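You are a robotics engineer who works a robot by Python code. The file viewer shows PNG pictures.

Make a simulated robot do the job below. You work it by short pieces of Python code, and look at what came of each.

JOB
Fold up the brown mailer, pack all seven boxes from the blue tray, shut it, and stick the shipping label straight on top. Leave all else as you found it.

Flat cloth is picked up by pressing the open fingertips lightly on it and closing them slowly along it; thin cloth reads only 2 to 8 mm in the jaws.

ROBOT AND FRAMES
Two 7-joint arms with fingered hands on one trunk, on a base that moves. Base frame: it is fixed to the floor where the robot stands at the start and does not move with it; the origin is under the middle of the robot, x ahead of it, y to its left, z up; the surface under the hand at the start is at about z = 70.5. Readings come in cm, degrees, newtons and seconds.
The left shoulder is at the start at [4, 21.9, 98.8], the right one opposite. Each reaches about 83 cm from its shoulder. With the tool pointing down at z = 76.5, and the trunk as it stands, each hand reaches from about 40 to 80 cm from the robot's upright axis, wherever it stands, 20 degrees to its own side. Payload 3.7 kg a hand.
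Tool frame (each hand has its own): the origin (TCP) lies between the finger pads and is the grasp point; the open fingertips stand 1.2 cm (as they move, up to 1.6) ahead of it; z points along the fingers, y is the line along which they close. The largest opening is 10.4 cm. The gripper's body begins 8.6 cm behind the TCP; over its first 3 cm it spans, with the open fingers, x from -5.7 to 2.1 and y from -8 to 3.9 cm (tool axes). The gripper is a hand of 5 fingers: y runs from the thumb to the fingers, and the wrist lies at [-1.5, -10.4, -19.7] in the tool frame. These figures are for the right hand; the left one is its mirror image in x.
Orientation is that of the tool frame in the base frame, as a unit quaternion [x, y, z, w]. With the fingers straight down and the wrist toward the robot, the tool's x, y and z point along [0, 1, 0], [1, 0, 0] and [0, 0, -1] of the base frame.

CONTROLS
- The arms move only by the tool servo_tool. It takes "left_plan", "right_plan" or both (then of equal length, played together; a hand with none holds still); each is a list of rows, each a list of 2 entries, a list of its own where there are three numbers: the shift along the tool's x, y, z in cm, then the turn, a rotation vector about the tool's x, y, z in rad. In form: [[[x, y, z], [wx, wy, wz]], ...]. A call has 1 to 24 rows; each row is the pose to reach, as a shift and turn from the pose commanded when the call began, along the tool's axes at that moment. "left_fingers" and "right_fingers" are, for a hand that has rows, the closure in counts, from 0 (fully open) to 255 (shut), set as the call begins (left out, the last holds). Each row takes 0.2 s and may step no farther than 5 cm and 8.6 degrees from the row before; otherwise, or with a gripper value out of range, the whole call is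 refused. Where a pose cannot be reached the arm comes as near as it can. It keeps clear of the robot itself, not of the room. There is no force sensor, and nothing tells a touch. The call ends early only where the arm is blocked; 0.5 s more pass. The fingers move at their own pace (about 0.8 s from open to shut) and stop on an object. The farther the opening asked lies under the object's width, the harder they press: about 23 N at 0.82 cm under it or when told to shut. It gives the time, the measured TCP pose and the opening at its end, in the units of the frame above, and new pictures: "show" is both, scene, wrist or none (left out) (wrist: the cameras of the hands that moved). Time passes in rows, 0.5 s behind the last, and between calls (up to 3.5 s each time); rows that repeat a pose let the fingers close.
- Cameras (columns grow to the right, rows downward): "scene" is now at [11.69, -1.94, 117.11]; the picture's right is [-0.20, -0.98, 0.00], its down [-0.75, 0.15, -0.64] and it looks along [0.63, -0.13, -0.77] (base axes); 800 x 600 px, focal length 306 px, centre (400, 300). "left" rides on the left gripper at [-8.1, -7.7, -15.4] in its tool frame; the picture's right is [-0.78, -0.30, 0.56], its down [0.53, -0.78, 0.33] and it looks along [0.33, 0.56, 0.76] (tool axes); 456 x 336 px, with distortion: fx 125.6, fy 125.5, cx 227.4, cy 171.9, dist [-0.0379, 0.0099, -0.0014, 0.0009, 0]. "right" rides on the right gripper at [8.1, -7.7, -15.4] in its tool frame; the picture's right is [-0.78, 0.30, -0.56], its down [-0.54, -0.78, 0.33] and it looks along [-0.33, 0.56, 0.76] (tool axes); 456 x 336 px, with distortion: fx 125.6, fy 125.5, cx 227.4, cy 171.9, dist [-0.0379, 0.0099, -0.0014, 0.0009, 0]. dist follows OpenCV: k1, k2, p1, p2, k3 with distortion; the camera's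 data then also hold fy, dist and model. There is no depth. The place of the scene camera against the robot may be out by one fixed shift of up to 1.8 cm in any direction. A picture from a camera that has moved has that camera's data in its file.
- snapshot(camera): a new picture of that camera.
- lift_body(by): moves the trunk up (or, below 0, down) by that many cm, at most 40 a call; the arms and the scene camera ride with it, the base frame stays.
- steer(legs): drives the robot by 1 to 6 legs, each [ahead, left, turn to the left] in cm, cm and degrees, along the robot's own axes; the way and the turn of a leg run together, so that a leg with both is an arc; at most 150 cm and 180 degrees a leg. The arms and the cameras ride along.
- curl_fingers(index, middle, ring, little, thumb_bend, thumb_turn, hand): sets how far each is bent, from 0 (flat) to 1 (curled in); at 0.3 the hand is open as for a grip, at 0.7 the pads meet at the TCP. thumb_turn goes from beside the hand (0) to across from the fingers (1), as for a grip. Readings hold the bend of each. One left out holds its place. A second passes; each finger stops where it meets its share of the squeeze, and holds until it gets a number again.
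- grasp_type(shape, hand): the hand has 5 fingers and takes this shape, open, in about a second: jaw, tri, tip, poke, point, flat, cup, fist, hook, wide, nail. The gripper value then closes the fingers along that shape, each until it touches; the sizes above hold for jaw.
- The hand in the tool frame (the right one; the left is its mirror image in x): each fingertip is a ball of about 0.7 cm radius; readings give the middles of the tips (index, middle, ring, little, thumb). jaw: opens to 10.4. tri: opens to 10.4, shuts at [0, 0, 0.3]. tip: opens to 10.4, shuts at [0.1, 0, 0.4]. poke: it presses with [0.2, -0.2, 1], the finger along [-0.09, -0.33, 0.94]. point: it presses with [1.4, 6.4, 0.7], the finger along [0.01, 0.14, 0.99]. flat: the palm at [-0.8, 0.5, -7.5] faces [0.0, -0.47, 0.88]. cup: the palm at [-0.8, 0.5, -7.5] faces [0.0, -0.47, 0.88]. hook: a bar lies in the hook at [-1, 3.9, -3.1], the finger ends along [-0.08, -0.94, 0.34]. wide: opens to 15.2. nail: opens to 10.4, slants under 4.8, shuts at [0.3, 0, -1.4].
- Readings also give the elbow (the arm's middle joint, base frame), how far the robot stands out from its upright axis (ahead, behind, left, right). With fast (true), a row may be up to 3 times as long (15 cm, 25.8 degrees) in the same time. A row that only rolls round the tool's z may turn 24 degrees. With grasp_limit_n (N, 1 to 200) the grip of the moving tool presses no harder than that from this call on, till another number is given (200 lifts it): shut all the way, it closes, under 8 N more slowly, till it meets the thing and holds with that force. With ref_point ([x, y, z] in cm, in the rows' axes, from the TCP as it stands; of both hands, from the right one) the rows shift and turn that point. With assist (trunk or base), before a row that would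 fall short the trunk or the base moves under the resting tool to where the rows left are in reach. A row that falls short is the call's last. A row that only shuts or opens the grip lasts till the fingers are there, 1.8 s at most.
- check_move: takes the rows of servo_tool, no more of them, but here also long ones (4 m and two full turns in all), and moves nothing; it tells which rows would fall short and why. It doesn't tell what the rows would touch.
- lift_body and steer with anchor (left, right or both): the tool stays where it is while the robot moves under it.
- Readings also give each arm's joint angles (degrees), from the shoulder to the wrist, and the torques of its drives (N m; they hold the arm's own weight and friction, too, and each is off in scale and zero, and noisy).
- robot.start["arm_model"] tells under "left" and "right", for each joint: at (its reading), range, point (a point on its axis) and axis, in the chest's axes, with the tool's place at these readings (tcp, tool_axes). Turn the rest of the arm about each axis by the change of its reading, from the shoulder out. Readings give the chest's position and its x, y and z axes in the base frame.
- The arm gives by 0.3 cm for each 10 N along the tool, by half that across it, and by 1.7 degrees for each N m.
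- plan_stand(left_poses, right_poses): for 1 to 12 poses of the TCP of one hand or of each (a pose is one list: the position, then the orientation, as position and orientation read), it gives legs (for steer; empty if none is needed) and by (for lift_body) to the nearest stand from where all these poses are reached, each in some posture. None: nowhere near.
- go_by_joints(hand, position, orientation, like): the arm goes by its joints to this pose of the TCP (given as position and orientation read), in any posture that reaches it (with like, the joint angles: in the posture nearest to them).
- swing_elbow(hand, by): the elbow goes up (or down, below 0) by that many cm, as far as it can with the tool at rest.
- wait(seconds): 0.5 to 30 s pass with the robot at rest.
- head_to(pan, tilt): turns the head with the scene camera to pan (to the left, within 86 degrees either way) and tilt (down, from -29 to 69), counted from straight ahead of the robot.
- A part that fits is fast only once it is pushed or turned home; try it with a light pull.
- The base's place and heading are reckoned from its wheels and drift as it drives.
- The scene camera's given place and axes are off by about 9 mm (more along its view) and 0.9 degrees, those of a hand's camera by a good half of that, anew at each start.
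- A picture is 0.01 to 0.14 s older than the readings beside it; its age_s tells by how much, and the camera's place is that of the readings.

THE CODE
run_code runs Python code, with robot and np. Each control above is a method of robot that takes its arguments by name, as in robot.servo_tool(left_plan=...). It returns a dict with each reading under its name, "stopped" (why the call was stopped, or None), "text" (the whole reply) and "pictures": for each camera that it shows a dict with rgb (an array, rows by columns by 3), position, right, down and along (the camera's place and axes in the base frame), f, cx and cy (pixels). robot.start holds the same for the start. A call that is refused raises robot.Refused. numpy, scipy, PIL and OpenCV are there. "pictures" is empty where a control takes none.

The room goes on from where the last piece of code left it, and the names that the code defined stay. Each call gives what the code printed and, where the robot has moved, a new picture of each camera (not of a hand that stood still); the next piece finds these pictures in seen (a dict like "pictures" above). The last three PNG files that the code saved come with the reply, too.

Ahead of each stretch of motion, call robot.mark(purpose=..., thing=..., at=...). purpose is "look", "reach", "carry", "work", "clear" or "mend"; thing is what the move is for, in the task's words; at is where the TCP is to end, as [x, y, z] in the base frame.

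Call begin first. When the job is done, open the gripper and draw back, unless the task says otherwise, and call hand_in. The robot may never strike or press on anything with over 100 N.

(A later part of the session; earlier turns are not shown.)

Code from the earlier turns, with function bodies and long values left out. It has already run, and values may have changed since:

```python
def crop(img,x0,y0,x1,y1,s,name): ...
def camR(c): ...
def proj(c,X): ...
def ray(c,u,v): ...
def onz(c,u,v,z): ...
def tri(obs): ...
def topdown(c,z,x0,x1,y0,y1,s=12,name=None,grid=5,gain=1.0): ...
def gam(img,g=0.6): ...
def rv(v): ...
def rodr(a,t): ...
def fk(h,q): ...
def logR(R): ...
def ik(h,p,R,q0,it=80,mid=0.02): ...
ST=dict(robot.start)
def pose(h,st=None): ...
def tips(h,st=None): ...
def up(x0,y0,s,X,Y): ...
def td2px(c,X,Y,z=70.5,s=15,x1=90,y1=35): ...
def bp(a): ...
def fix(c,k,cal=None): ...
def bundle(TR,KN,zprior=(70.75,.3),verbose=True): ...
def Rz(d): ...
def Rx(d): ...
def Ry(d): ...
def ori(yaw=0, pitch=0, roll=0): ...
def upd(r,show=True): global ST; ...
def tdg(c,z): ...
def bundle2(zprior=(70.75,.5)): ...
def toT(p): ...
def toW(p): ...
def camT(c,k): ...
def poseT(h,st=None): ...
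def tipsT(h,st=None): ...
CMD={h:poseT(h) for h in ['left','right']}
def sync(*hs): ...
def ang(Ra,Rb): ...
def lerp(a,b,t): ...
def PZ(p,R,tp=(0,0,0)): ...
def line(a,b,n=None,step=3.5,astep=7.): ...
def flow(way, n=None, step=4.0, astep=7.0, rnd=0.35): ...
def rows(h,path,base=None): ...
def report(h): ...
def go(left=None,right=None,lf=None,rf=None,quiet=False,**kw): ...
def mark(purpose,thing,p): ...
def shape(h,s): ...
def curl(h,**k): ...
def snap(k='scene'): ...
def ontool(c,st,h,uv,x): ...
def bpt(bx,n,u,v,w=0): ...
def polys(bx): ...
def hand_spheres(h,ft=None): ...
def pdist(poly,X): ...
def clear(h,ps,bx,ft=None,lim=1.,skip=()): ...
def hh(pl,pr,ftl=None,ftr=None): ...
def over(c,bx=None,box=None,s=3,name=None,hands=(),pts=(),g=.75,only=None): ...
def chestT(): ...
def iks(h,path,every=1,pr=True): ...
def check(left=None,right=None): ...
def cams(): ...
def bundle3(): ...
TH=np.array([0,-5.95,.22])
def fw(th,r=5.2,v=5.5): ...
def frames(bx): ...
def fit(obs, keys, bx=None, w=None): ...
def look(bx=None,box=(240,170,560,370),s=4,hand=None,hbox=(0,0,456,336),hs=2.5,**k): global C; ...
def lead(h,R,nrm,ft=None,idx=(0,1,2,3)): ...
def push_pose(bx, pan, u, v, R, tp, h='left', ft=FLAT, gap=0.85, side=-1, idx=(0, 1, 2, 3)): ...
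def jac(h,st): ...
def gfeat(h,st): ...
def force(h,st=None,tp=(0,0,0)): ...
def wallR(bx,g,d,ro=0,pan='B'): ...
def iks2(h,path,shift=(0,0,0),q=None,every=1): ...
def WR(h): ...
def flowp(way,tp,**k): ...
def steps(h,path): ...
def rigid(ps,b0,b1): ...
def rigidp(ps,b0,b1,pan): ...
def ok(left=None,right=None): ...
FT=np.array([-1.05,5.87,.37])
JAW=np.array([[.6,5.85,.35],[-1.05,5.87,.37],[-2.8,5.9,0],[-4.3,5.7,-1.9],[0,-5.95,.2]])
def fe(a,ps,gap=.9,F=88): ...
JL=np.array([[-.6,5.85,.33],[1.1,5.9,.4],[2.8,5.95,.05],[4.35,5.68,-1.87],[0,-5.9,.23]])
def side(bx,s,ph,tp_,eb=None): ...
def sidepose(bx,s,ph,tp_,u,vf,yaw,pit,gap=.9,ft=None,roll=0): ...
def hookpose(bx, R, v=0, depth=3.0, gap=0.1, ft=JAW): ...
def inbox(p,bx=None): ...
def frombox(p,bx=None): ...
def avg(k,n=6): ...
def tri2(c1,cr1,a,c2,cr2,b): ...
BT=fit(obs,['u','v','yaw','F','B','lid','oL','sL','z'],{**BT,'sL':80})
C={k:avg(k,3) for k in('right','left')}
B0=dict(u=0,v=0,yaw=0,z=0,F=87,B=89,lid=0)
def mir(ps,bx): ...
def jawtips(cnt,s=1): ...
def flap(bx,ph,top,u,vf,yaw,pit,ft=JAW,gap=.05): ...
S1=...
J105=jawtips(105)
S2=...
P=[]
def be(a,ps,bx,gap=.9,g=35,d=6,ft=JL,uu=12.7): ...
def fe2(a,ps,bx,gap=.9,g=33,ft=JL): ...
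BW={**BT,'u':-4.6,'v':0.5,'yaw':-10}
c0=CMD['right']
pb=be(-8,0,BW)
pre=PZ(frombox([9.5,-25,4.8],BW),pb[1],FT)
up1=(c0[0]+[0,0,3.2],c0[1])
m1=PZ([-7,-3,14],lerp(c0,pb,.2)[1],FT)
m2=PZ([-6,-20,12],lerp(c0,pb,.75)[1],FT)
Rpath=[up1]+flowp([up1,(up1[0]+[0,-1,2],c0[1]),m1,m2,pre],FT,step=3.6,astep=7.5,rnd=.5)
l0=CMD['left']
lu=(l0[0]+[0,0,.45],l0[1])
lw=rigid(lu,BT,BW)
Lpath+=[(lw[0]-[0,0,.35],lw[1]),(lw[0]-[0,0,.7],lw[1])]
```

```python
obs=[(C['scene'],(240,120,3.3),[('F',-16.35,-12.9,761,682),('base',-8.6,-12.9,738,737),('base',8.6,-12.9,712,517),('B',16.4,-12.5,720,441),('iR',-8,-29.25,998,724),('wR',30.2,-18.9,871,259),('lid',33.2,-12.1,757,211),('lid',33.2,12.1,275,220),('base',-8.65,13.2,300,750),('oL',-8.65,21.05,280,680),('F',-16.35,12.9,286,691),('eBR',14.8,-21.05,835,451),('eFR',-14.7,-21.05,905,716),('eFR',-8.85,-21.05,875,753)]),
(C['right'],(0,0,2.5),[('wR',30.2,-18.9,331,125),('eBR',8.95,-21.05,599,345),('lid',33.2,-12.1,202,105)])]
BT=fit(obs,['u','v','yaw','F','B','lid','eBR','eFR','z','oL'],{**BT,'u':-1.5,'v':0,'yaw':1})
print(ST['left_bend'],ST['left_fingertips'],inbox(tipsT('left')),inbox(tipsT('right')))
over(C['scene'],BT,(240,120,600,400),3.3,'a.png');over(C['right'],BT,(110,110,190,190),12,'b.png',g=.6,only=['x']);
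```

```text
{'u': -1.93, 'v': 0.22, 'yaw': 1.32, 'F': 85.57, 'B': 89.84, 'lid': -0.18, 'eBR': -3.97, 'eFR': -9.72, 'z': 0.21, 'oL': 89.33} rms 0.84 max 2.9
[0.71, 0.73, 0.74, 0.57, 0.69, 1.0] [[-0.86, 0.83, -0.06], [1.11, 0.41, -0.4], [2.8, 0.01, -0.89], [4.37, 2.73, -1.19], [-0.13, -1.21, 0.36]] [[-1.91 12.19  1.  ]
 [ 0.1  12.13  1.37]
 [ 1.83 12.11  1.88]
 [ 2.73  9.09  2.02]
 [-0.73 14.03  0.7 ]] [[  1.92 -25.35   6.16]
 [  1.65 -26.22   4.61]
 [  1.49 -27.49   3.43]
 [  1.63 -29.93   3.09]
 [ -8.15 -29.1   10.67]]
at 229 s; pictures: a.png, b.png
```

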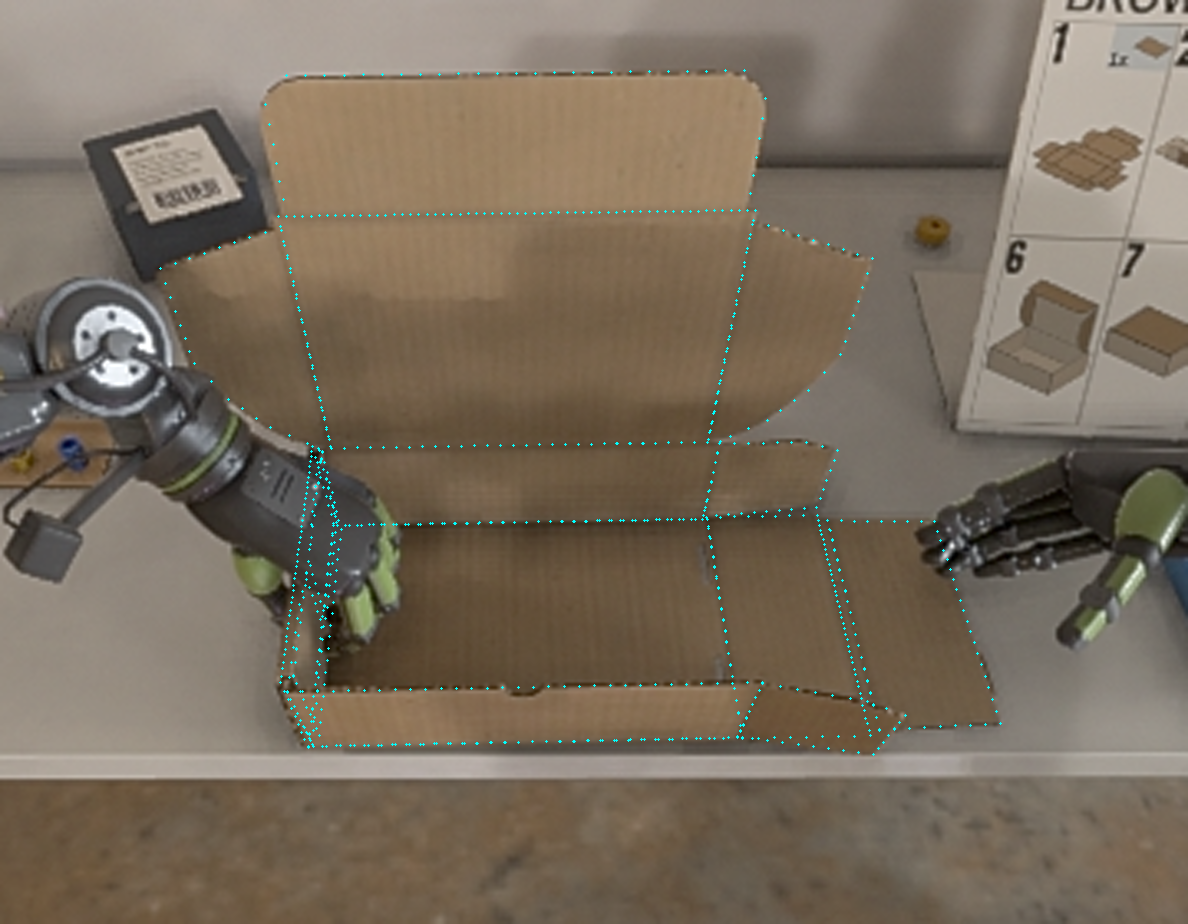

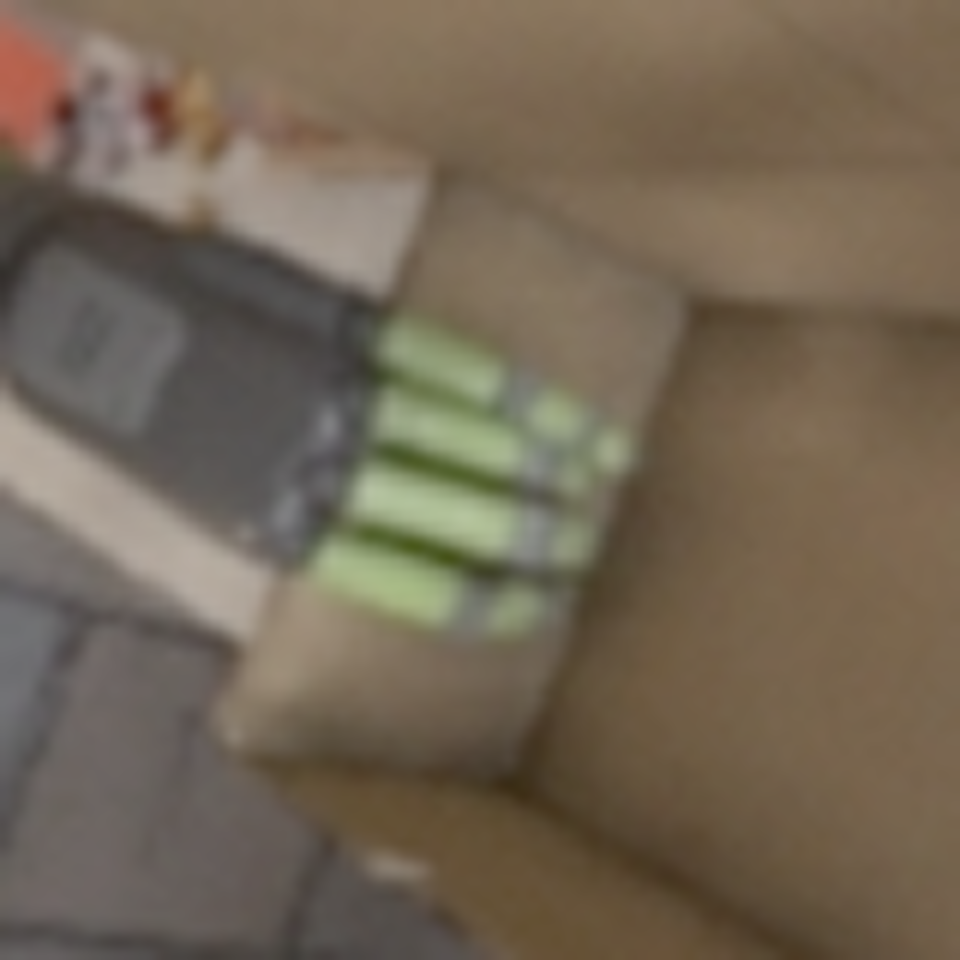

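```python
BT.update(z=0.,oL=90)
seqb=[(-4,0),(10,0),(25,2),(41,6),(57,11),(73,16),(89,21),(104,25),(118,29),(131,33),(142,36),(151,39),(158,41),(162,42)]
fold=[be(a,ps,BT) for a,ps in seqb]
c0=CMD['right']
ap=flowp([c0,PZ(frombox([10.8,-24.6,4.6]),c0[1],FT),be(-4,0,BT,gap=2.2)],FT,step=3.3,rnd=.5)
for p in ap: print(inbox(p[0]+p[1]@FT).round(1),clear('right',p,BT,JAW,1.2))
for p,(a,_) in zip(fold,seqb): print(a,inbox(p[0]+p[1]@FT).round(1),inbox(p[0]+p[1]@TH).round(1),clear('right',p,{**BT,'eBR':a},JAW,1.2))
Rp=ap+fold[1:]
print(steps('right',Rp));iks('right',Rp,every=4);print(ok(right=Rp))
```

```text
[  3.7 -25.7   4.8] []
[  6.5 -25.3   4.7] []
[  9.1 -24.4   4.6] []
[ 10.9 -22.4   4.4] []
[ 11.2 -20.    4.2] []
[ 11.3 -18.7   4.1] []
-4 [ 10.  -18.8   4.1] [  0.9 -23.4  10.2] ['eBR/rng 0.1']
10 [  8.5 -19.    4.2] [ -0.6 -23.6  10.2] ['eBR/mid 0.2']
25 [  7.1 -18.8   4.2] [ -2.2 -23.1  10.2] ['eBR/idx 0.2']
41 [  5.7 -18.3   4.2] [ -3.9 -21.9  10.2] ['eBR/idx 0.1']
57 [  4.4 -17.4   4.2] [ -5.4 -20.1  10.3] ['eBR/idx 0.1']
73 [  3.4 -16.1   4.3] [ -6.7 -18.1  10.3] ['eBR/idx 0.1']
89 [  2.7 -14.7   4.3] [ -7.5 -15.7  10.3] ['eBR/idx 0.1']
104 [  2.4 -13.1   4.3] [ -7.8 -13.5  10.3] ['eBR/idx 0.1']
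118 [  2.5 -11.7   4.3] [ -7.7 -11.3  10.3] ['eBR/idx 0.0']
131 [  3.  -10.3   4.3] [-7.2 -9.2 10.3] ['eBR/idx 0.0']
142 [ 3.5 -9.3  4.3] [-6.6 -7.7 10.3] ['eBR/idx 0.0']
151 [ 4.2 -8.5  4.2] [-5.8 -6.4 10.3] ['eBR/idx 0.0']
158 [ 4.8 -8.   4.2] [-5.1 -5.5 10.2] ['eBR/idx 0.0']
162 [ 5.1 -7.7  4.2] [-4.7 -5.1 10.2] ['eBR/idx 0.0']
(np.float64(2.82), np.float64(5.0), 19)
0 e0.0 m35(j6) [ 35.  47. -29.  66. 108. -80.  12.] elbow [-32. -45.  22.]
4 e0.0 m20(j4) [ 61.  25. -37.  22.  98. -91.  -7.] elbow [-19. -34.  26.]
8 e0.0 m35(j6) [ 41.  39. -35.  63. 104. -80.  13.] elbow [-28. -41.  21.]
12 e0.0 m47(j4) [ 22.  45. -30.  97.  89. -54.  46.] elbow [-35. -44.  18.]
16 e0.0 m38(j4) [ 20.  38. -34. 106.  60. -47.  77.] elbow [-35. -41.  16.]
18 e0.0 m38(j4) [ 20.  35. -34. 106.  54. -48.  82.] elbow [-35. -40.  15.]
True
at 231 s; pictures: scene
```

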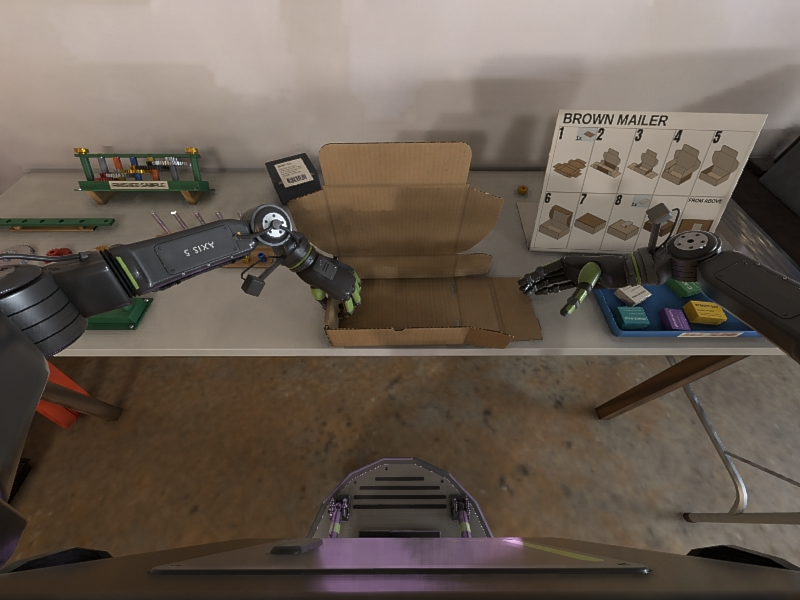

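```python
mark('work','fold in the right back ear',Rp[-1][0])
go(right=Rp);report('left')
look({**BT,'eBR':160},hand=['right','left'],box=(280,170,600,380),s=3.7,only=['eBR','F','base'])
```

```text
right T [-1.45 -6.26  7.82] err [-0.14  0.01  0.06] rot err [ 0.06  0.06 -0.11] w 9.49 q [ 46.  50. -71. 107.  50. -28. 108.] tau [10.29, 4.47, 6.56, 3.0, -0.14, 0.86, -0.24]
left T [-3.09 12.98  1.18] err [0.17 0.07 0.68] rot err [ 0.19 -0.15  0.22] w 0.68 q [ 67.  38. -87.  80. -74.  62. 109.] tau [10.54, 1.4, 3.03, 1.08, -0.82, -0.22, -0.13]
at 237 s; pictures: scene, right, a.png, b.png, c.png
```

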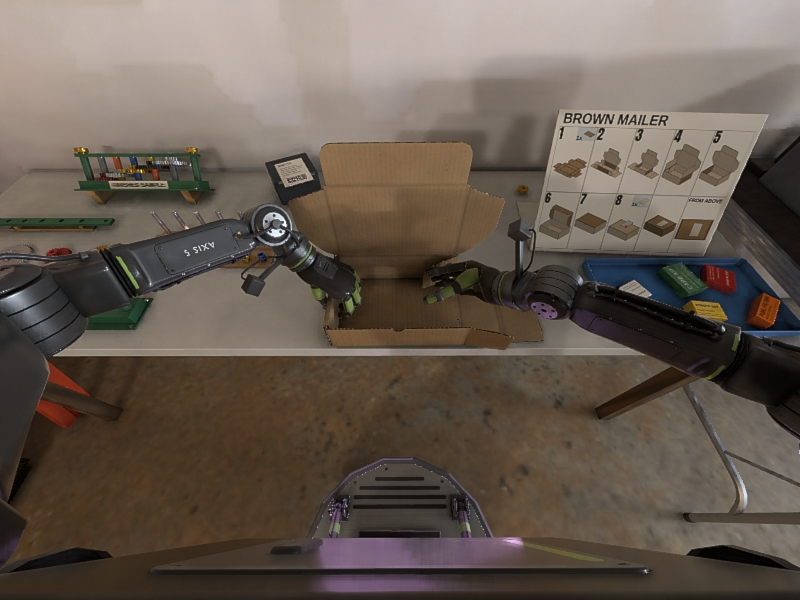

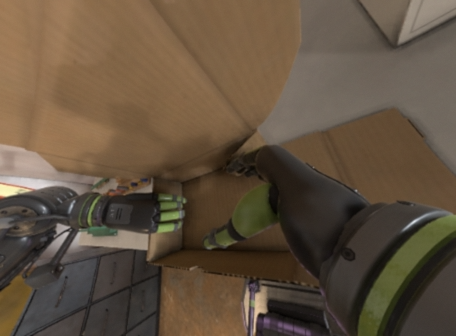

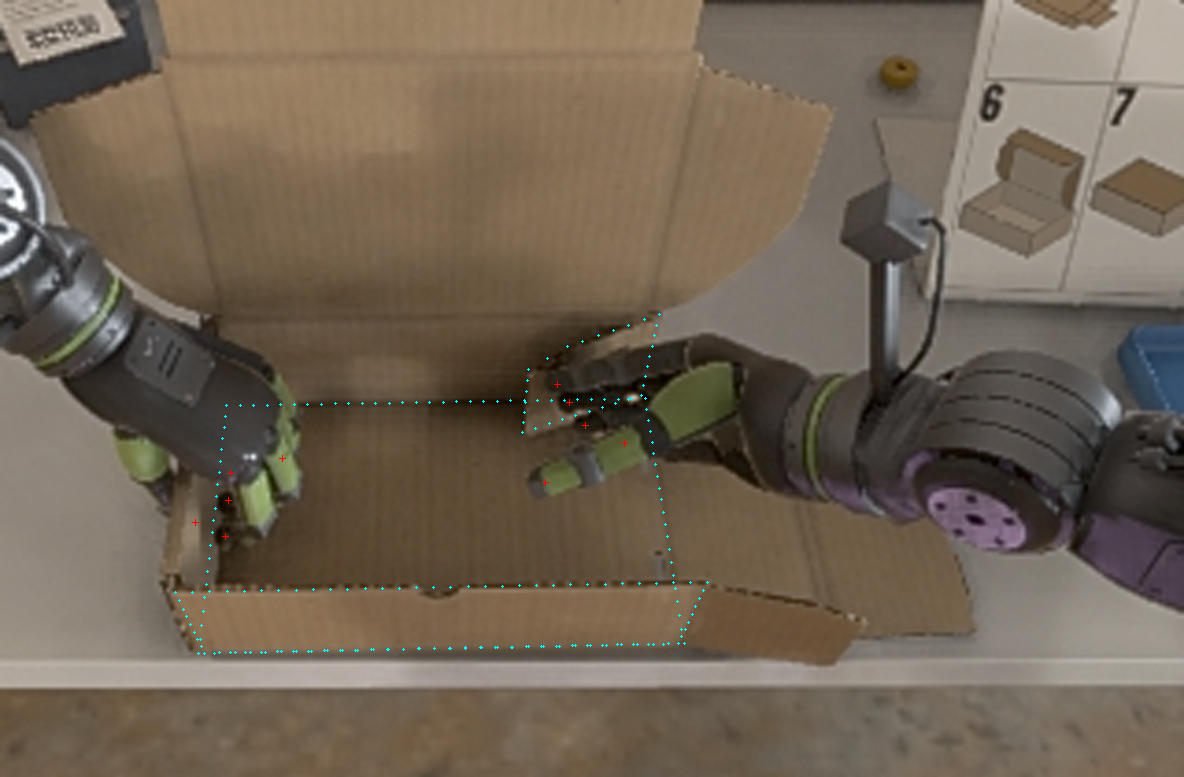

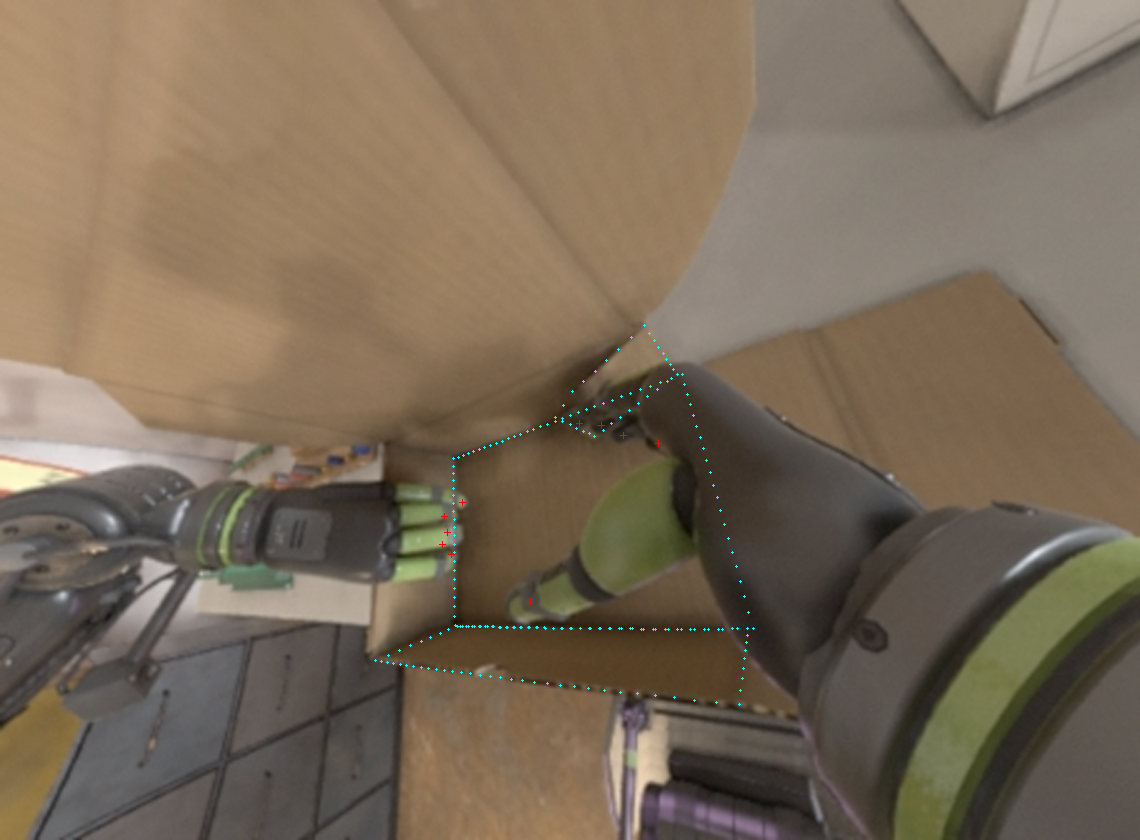

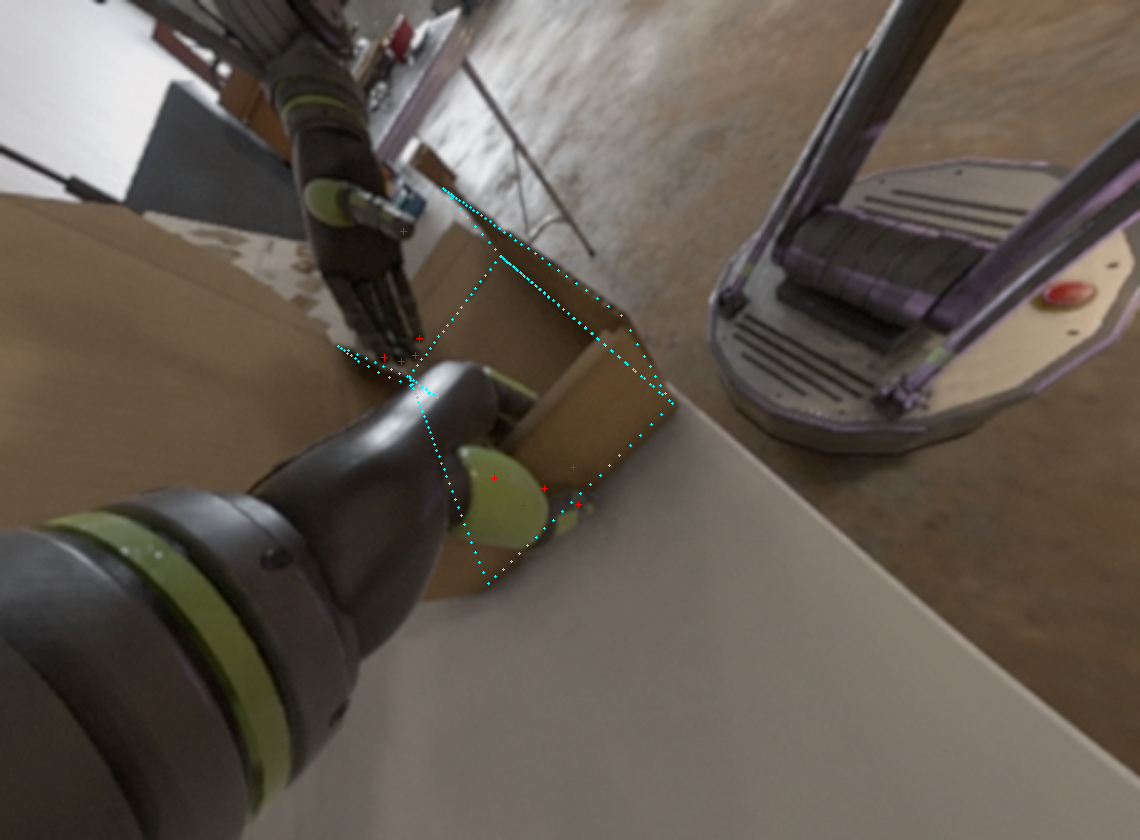

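```python
BT.update(eBR=90,yaw=1.1,u=-2.0)
B0['F']=86
rel=[be(a,ps,BT,gap=1.2) for a,ps in[(140,35),(115,27),(92,20)]]
st_=fe2(-10,17,BT,gap=1.9)
way=[CMD['right']]+rel+[PZ(frombox([-1.5,-18.5,4.4]),lerp(rel[-1],st_,.3)[1],FT),PZ(frombox([-7.5,-24.2,4.2]),lerp(rel[-1],st_,.7)[1],FT),PZ(frombox([-13.4,-23.6,4]),st_[1],FT),st_]
Ra=flowp(way,FT,step=3.4,rnd=.5)
for p in Ra: print(inbox(p[0]+p[1]@FT).round(1),clear('right',p,BT,JAW,1.2))
seqf=[(0,17),(15,17),(31,15),(47,12),(63,8),(79,4),(95,0),(110,-4),(124,-8),(136,-12),(146,-15),(154,-18),(159,-20),(161,-21)]
Rf_=[fe2(a,ps,BT) for a,ps in seqf]
for p,(a,_) in zip(Rf_,seqf): print(a,inbox(p[0]+p[1]@TH).round(1),clear('right',p,{**BT,'eFR':a},JAW,1.2))
print(steps('right',Ra+Rf_));iks('right',Ra+Rf_,every=4);print(ok(right=Ra),ok(right=Ra[-1:]+Rf_))
```

```text
[ 3.8 -9.1  4.2] ['eBR/mid -0.9']
[  2.7 -11.3   4.3] ['eBR/idx -0.9']
[  2.5 -13.6   4.3] ['eBR/idx -0.7']
[  0.8 -16.3   4.3] []
[ -1.6 -18.6   4.4] []
[ -4.  -20.9   4.3] []
[ -6.7 -23.    4.2] []
[ -9.8 -23.9   4.1] []
[-12.7 -22.6   3.9] []
[-12.4 -19.9   3.7] ['eFR/idx 0.8']
[-12.  -18.4   3.5] ['eFR/mid 0.1']
0 [-21.3 -19.5   7.4] ['eFR/idx -0.2']
15 [-20.  -19.7   7.5] ['eFR/idx 0.1']
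31 [-18.4 -19.9   7.6] ['eFR/idx 0.1']
47 [-16.8 -19.8   7.7] ['eFR/idx 0.1']
63 [-15.3 -19.5   7.8] ['eFR/idx 0.1']
79 [-14.1 -18.9   7.9] ['eFR/idx 0.1']
95 [-13.3 -18.    7.9] ['eFR/idx 0.1']
110 [-12.9 -17.    7.9] ['eFR/idx 0.1']
124 [-12.9 -16.2   7.9] ['eFR/idx 0.1', 'eBR/mid 0.6']
136 [-13.1 -15.6   7.9] ['eFR/idx 0.1', 'eBR/midP 0.1']
146 [-13.5 -15.2   7.8] ['eFR/idx 0.1', 'eBR/rngP 0.7']
154 [-13.8 -15.1   7.8] ['eFR/idx 0.1', 'eBR/rngP 1.2']
159 [-14.1 -15.    7.8] ['eFR/idx 0.1']
161 [-14.1 -15.1   7.7] ['eFR/idx 0.1']
(np.float64(3.43), np.float64(6.88), 25)
0 e0.0 m38(j4) [ 38.  52. -61. 106.  67. -30.  86.] elbow [-32. -46.  23.]
4 e0.0 m44(j4) [  9.  51. -18. 100.  97. -58.  32.] elbow [-40. -46.  19.]
8 e0.0 m27(j4) [-27.  38.  18. 117.  93. -66.  17.] elbow [-55. -42.  16.]
12 e0.0 m28(j4) [-17.  38.   7. 116.  86. -63.  24.] elbow [-51. -42.  15.]
16 e0.0 m44(j4) [  7.  42. -12. 100.  94. -68.  17.] elbow [-41. -43.  16.]
20 e0.0 m42(j6) [ 24.  40. -29.  90.  99. -73.   9.] elbow [-34. -42.  17.]
24 e0.0 m39(j6) [ 29.  39. -37.  88. 103. -76.   4.] elbow [-32. -41.  18.]
True True
at 239 s; pictures: scene
```

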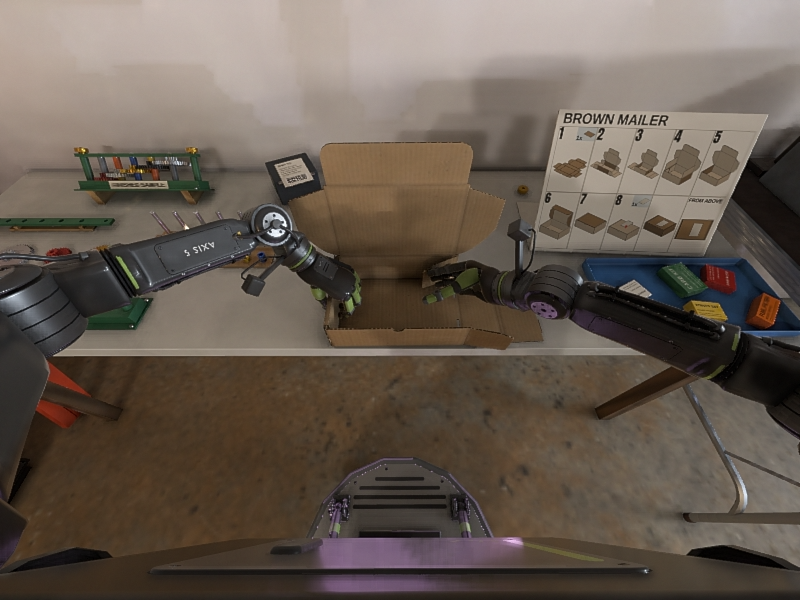

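```python
Ra=Ra[:-1]
mark('reach','right front ear',Ra[-1][0])
go(left=[CMD['left']],right=Ra,lf=255)
print(ST['left_bend'],ST['left_fingertips'])
look(BT,hand=['right'],box=(280,170,600,380),s=3.7,only=['eBR','F','base','eFR'])
```

```text
left T [-3.04 13.13  1.06] err [0.22 0.22 0.56] rot err [-0.13  0.01  0.68] w 0.95 q [ 67.  38. -86.  80. -73.  62. 109.] tau [10.89, -0.6, 3.79, 2.82, -0.09, -0.31, -0.21]
right T [-19.52 -20.33   6.  ] err [-0.11 -0.05 -0.12] rot err [ 0.33  0.17 -0.22] w 9.65 q [-30.  54.   5. 120.  98. -44.  19.] tau [2.28, 7.73, 4.38, 4.2, 0.71, 0.35, -0.28]
[0.69, 0.69, 0.69, 0.66, 0.7, 1.0] [[-0.59, 1.18, 0.17], [1.13, 1.0, 0.17], [2.67, 1.0, -0.08], [4.32, 1.53, -1.2], [0.06, -0.86, 0.3]]
at 244 s; pictures: scene, right, a.png, b.png
```

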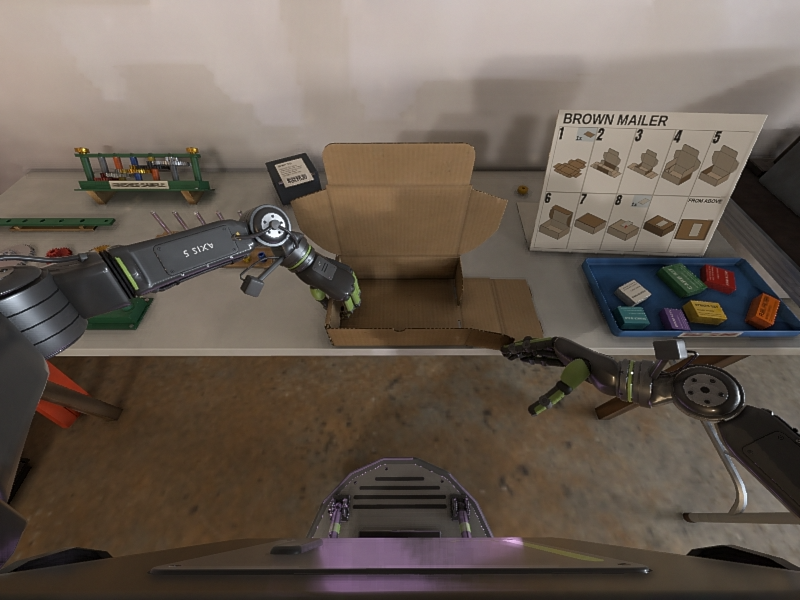

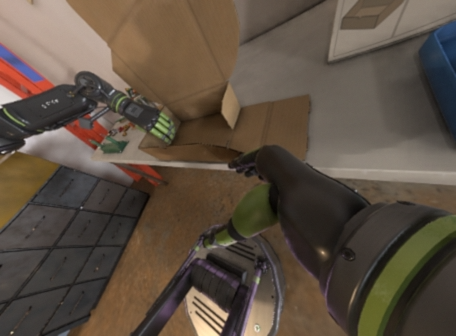

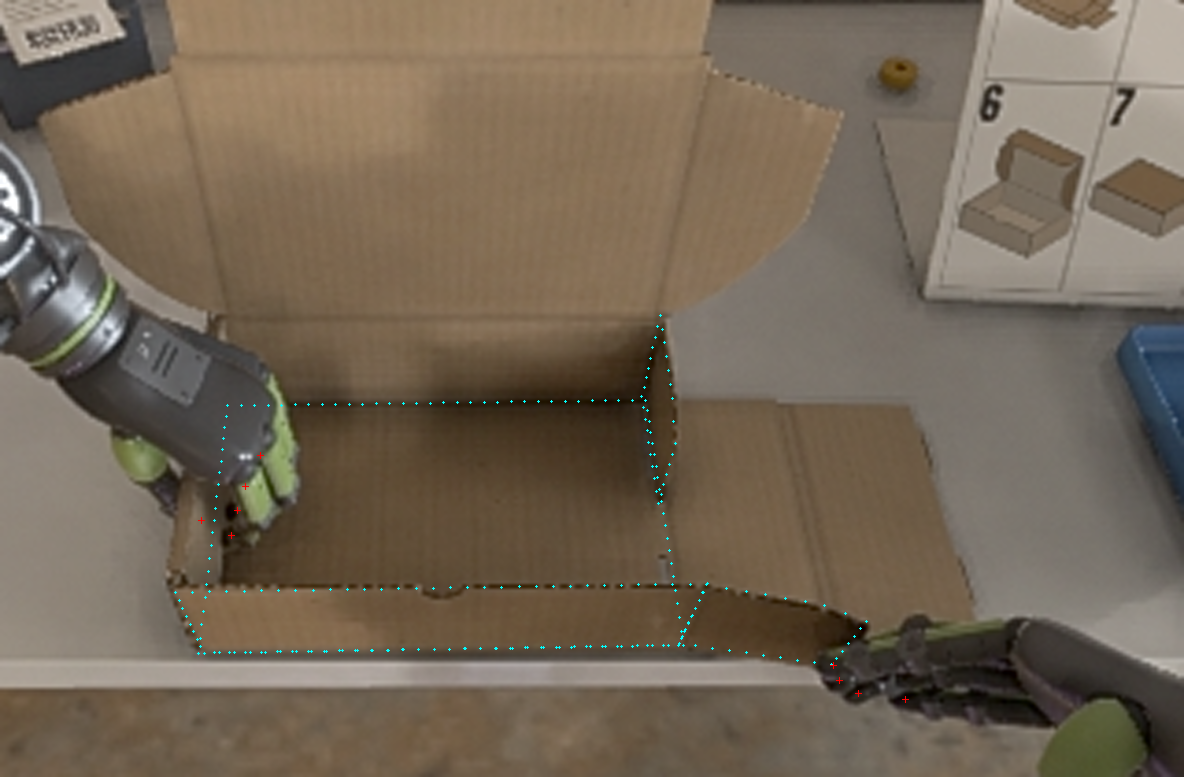

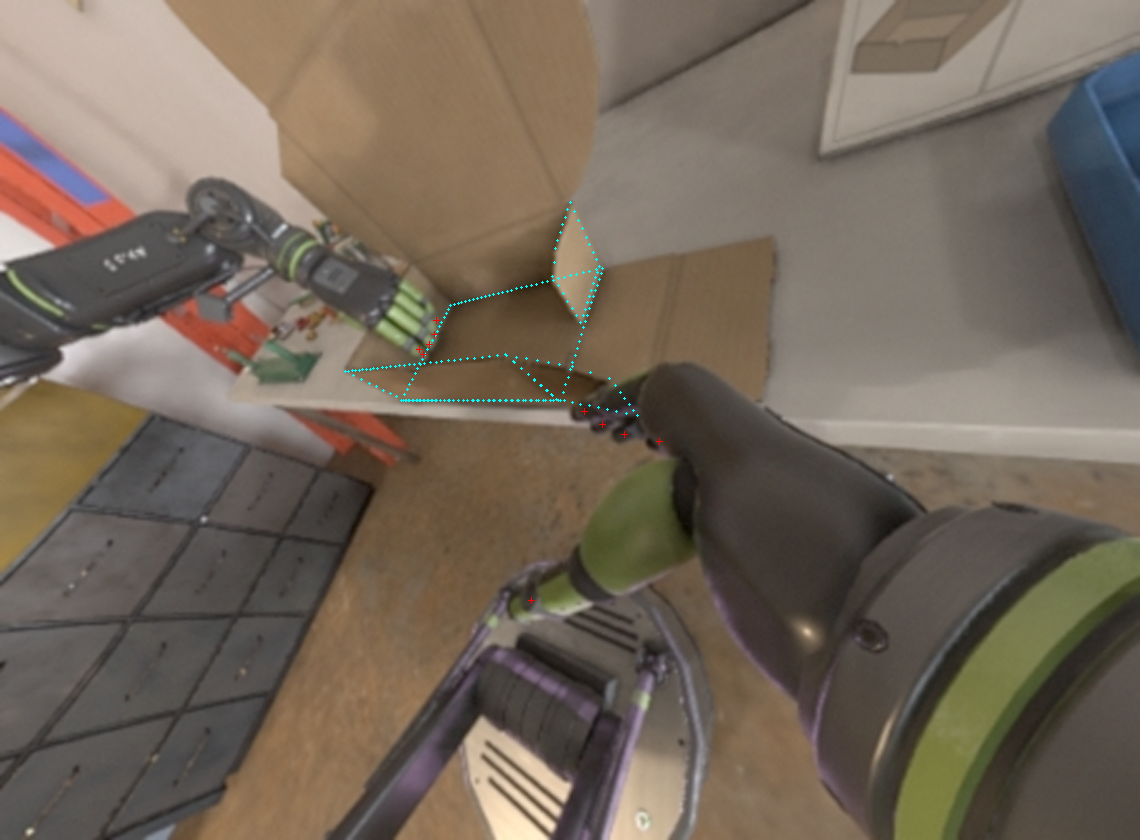

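```python
BT.update(v=-.05,yaw=1.0)
def fe2(a,ps,bx,gap=.9,g=33,ft=JL,vv=18.9): return mir(push_pose({**B0,'eFL':a},'eFL',-12.3,vv,Rz(ps)@wallR({**B0,'B':90},g,0,0),ft[1],ft=ft,gap=gap,idx=(0,1,2)),bx)
Rf_=[fe2(a,ps,BT,vv=np.interp(a,[60,110],[18.9,18.3])) for a,ps in seqf]
print([clear('right',p,{**BT,'eFR':a},JAW,1.2)[1:] for p,(a,_) in zip(Rf_,seqf)],steps('right',Rf_))
mark('work','fold in the right front ear',Rf_[-1][0])
go(right=Rf_)
look({**BT,'eFR':160},hand=['right','left'],box=(280,170,600,380),s=3.7,only=['eBR','F','base','eFR'])
```

```text
[[], [], [], [], [], [], [], [], ['eBR/mid 1.2'], ['eBR/midP 0.6'], ['eBR/midP 1.0'], [], [], []] (np.float64(2.34), np.float64(4.0), 14)
right T [-11.87 -12.03   6.55] err [-0.13  0.    0.13] rot err [ 0.25  0.03 -0.24] w 9.44 q [ 25.  37. -29.  89. 100. -81.   5.] tau [9.65, 5.66, 4.57, 4.39, 1.1, -0.04, -0.3]
at 250 s; pictures: scene, right, a.png, b.png, c.png
```

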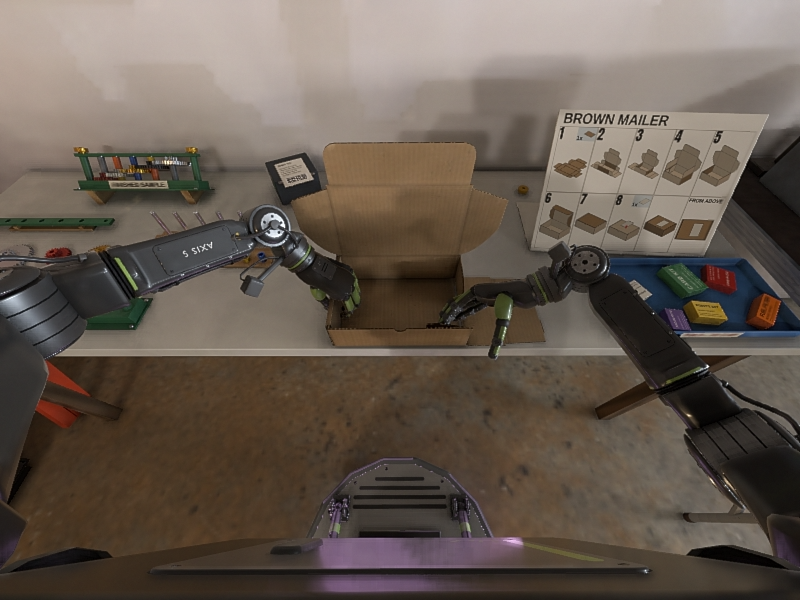

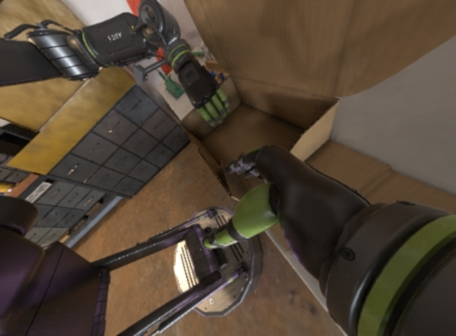

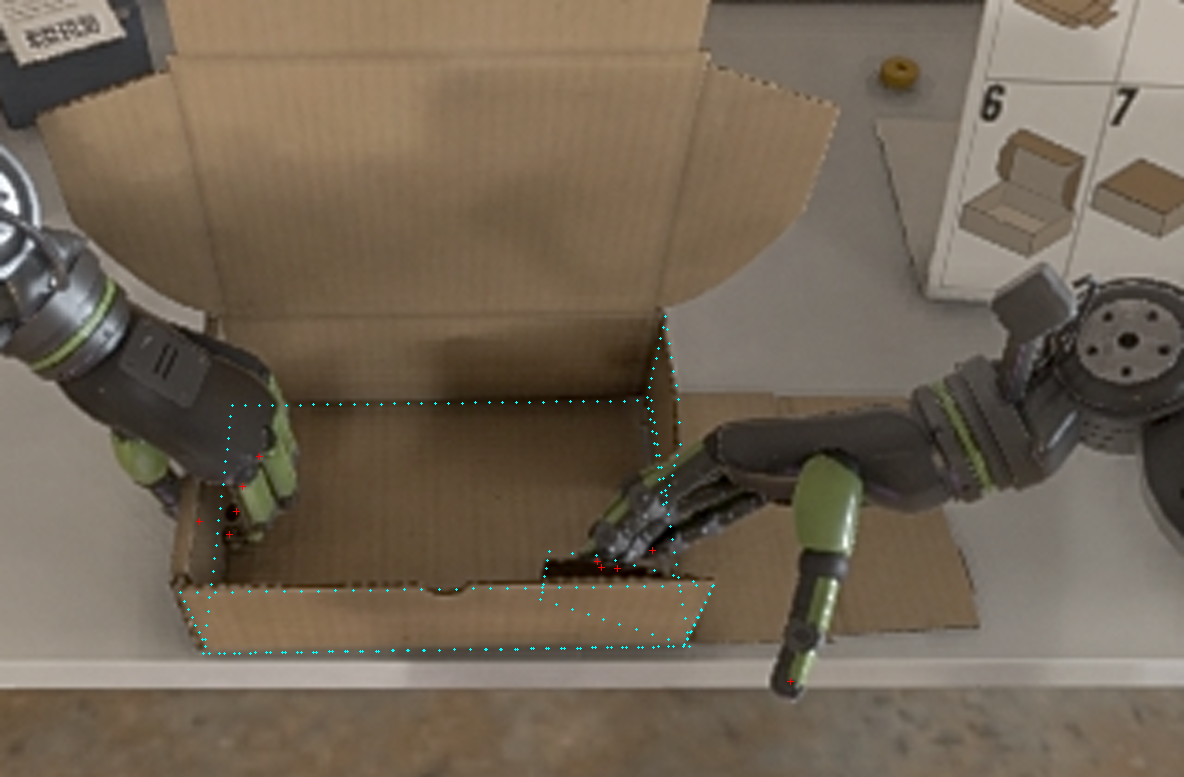

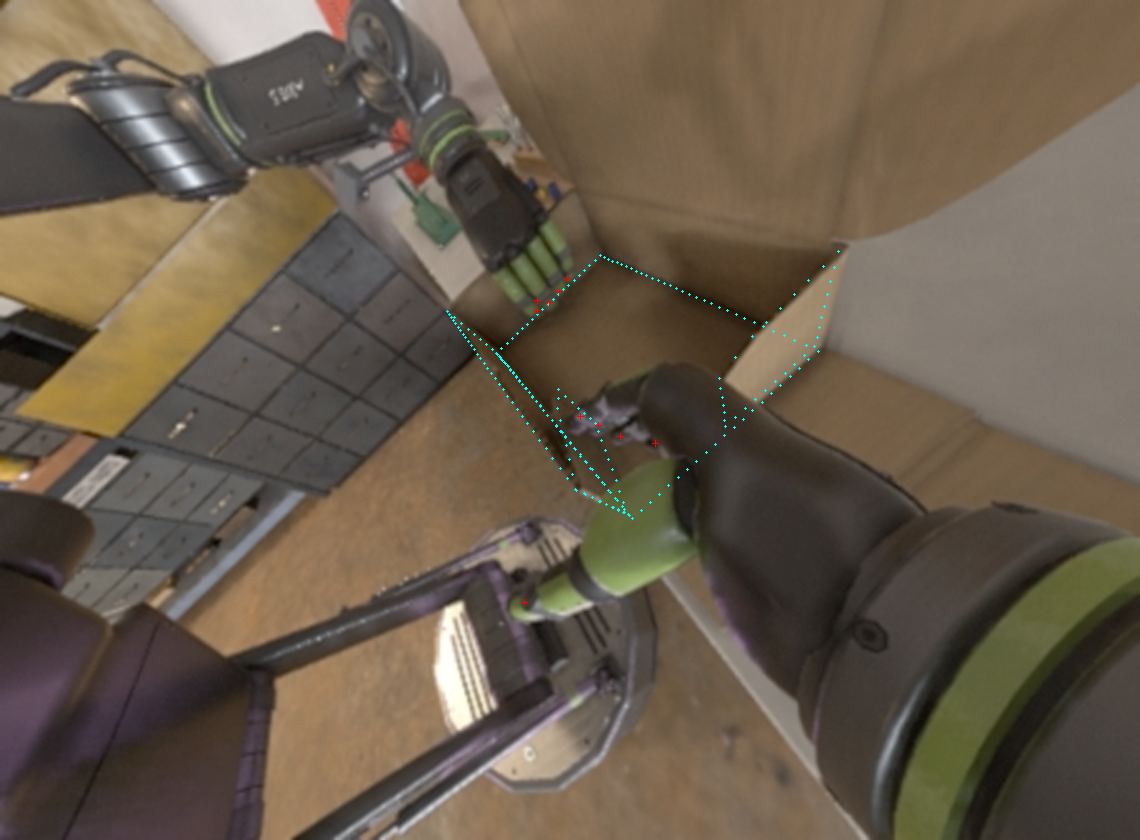

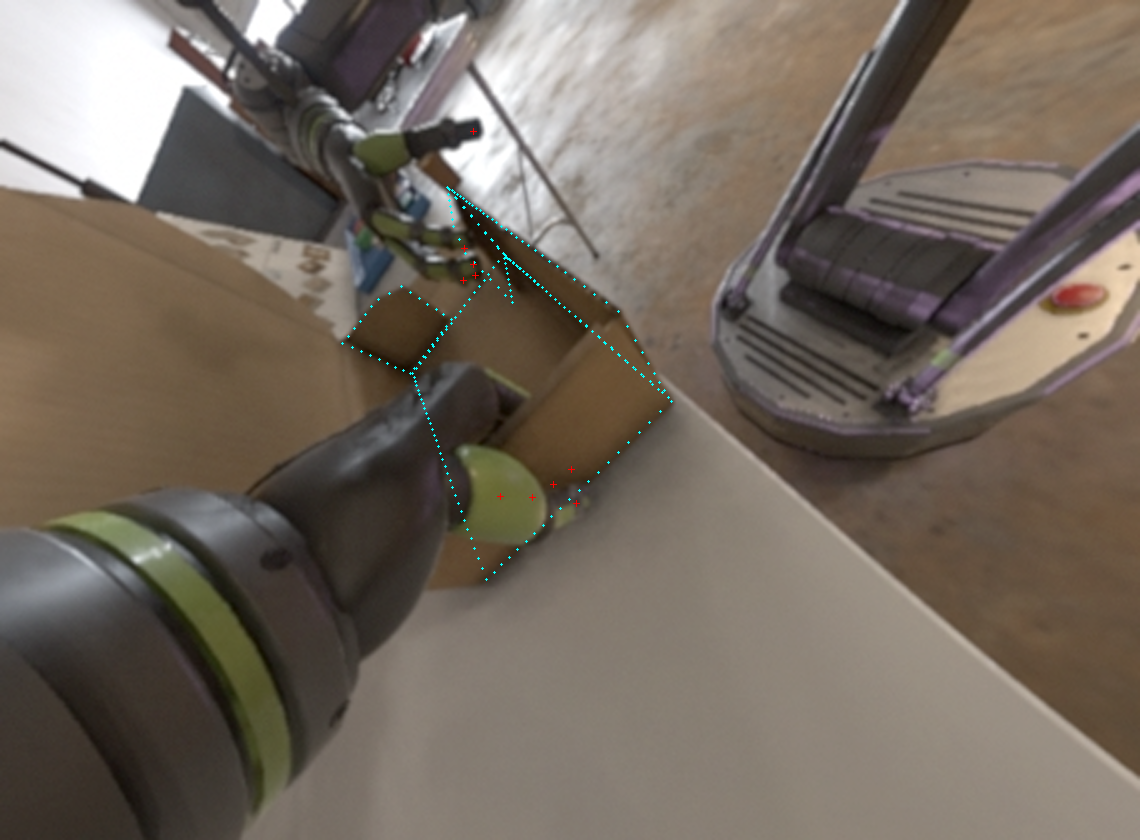

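```python
BT.update(eFR=90,yaw=1.6,u=-1.8)
rel=[fe2(a,ps,BT,1.2,vv=18.3) for a,ps in[(138,-12),(112,-4),(90,2)]]
Rl=ori(58,55)
pre=PZ([-16.3,-33,-2.3],Rl,FT)
way=[CMD['right']]+rel+[PZ([-8,-20,5],lerp(rel[-1],pre,.2)[1],FT),PZ([-15,-30,5],lerp(rel[-1],pre,.75)[1],FT),PZ([-16.8,-33.5,1.5],Rl,FT),pre]
Ra=flowp(way,FT,step=3.4,rnd=.5)
l0=CMD['left'];lu=(l0[0]+[0,0,.6],l0[1]);l1=(lu[0]+[-.5,0,0],Rz(-2)@lu[1])
La=[l0]*4+[lu]+line(lu,l1,3)
BW={**BT,'u':-5,'v':0.2,'yaw':-12}
for p in Ra: print((p[0]+p[1]@FT).round(1),clear('right',p,BT,JAW,1.2),clear('right',p,BW,JAW,1.2))
print(steps('right',Ra));iks('right',Ra,every=4)
if ok(La,Ra):
    mark('reach','right side wall',pre[0])
    go(left=La,right=Ra)
    look(BW,hand=['right'],box=(280,170,620,420),s=3.5,only=['eBR','F','base','eFR','iR'])
```

```text
[-6.4 -9.5  4. ] ['eFR/rng -0.8'] ['eBR/rng -0.9']
[ -5.1 -11.4   4.1] ['eFR/idx -0.6'] ['eBR/mid -0.8']
[ -4.7 -13.8   4.1] ['eFR/idx -0.6'] ['eBR/idx -0.6']
[ -5.8 -16.5   4.4] [] []
[ -7.1 -18.5   4.7] [] []
[ -8.2 -20.2   4.9] [] []
[ -9.3 -21.8   4.9] [] []
[-10.4 -23.4   5. ] [] []
[-11.4 -24.9   5. ] [] []
[-12.4 -26.3   5. ] [] []
[-13.4 -27.8   4.8] [] []
[-14.4 -29.2   4.6] [] []
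[-15.2 -30.5   4.1] [] []
[-15.9 -31.8   3.2] [] []
[-16.4 -32.9   1.8] [] []
[-16.5 -33.2  -0.8] [] []
[-16.3 -33.   -2.3] [] []
(np.float64(2.88), np.float64(6.96), 17)
0 e0.0 m40(j6) [ 26.  40. -32.  89. 102. -75.   6.] elbow [-33. -42.  17.]
4 e0.0 m42(j4) [ -1.  47.  -7. 102. 101. -62.  -1.] elbow [-44. -45.  17.]
8 e0.0 m43(j6) [-19.  33.  20. 101. 105. -72. -41.] elbow [-52. -40.  13.]
12 e0.0 m28(j6) [-19.  25.  32.  85. 115. -87. -82.] elbow [-53. -37.  12.]
16 e0.0 m15(j6) [  -7.   27.   27.   52.  118. -100. -118.] elbow [-47. -37.  11.]
left T [-3.79 13.19  1.18] err [-0.03  0.29  0.08] rot err [0.04 0.27 0.5 ] w 0.96 q [ 67.  38. -87.  81. -73.  63. 108.] tau [14.87, 0.25, 6.45, 2.42, 0.41, -0.07, -0.14]
right T [-19.24 -35.45  -6.73] err [-0.11  0.1   0.17] rot err [ 0.07 -0.15 -0.06] w 9.66 q [  -9.   29.   22.   53.  124.  -98. -119.] tau [1.8, 10.13, 2.49, 4.2, 1.0, -0.56, -0.14]
at 257 s; pictures: scene, right, left, a.png, b.png
```

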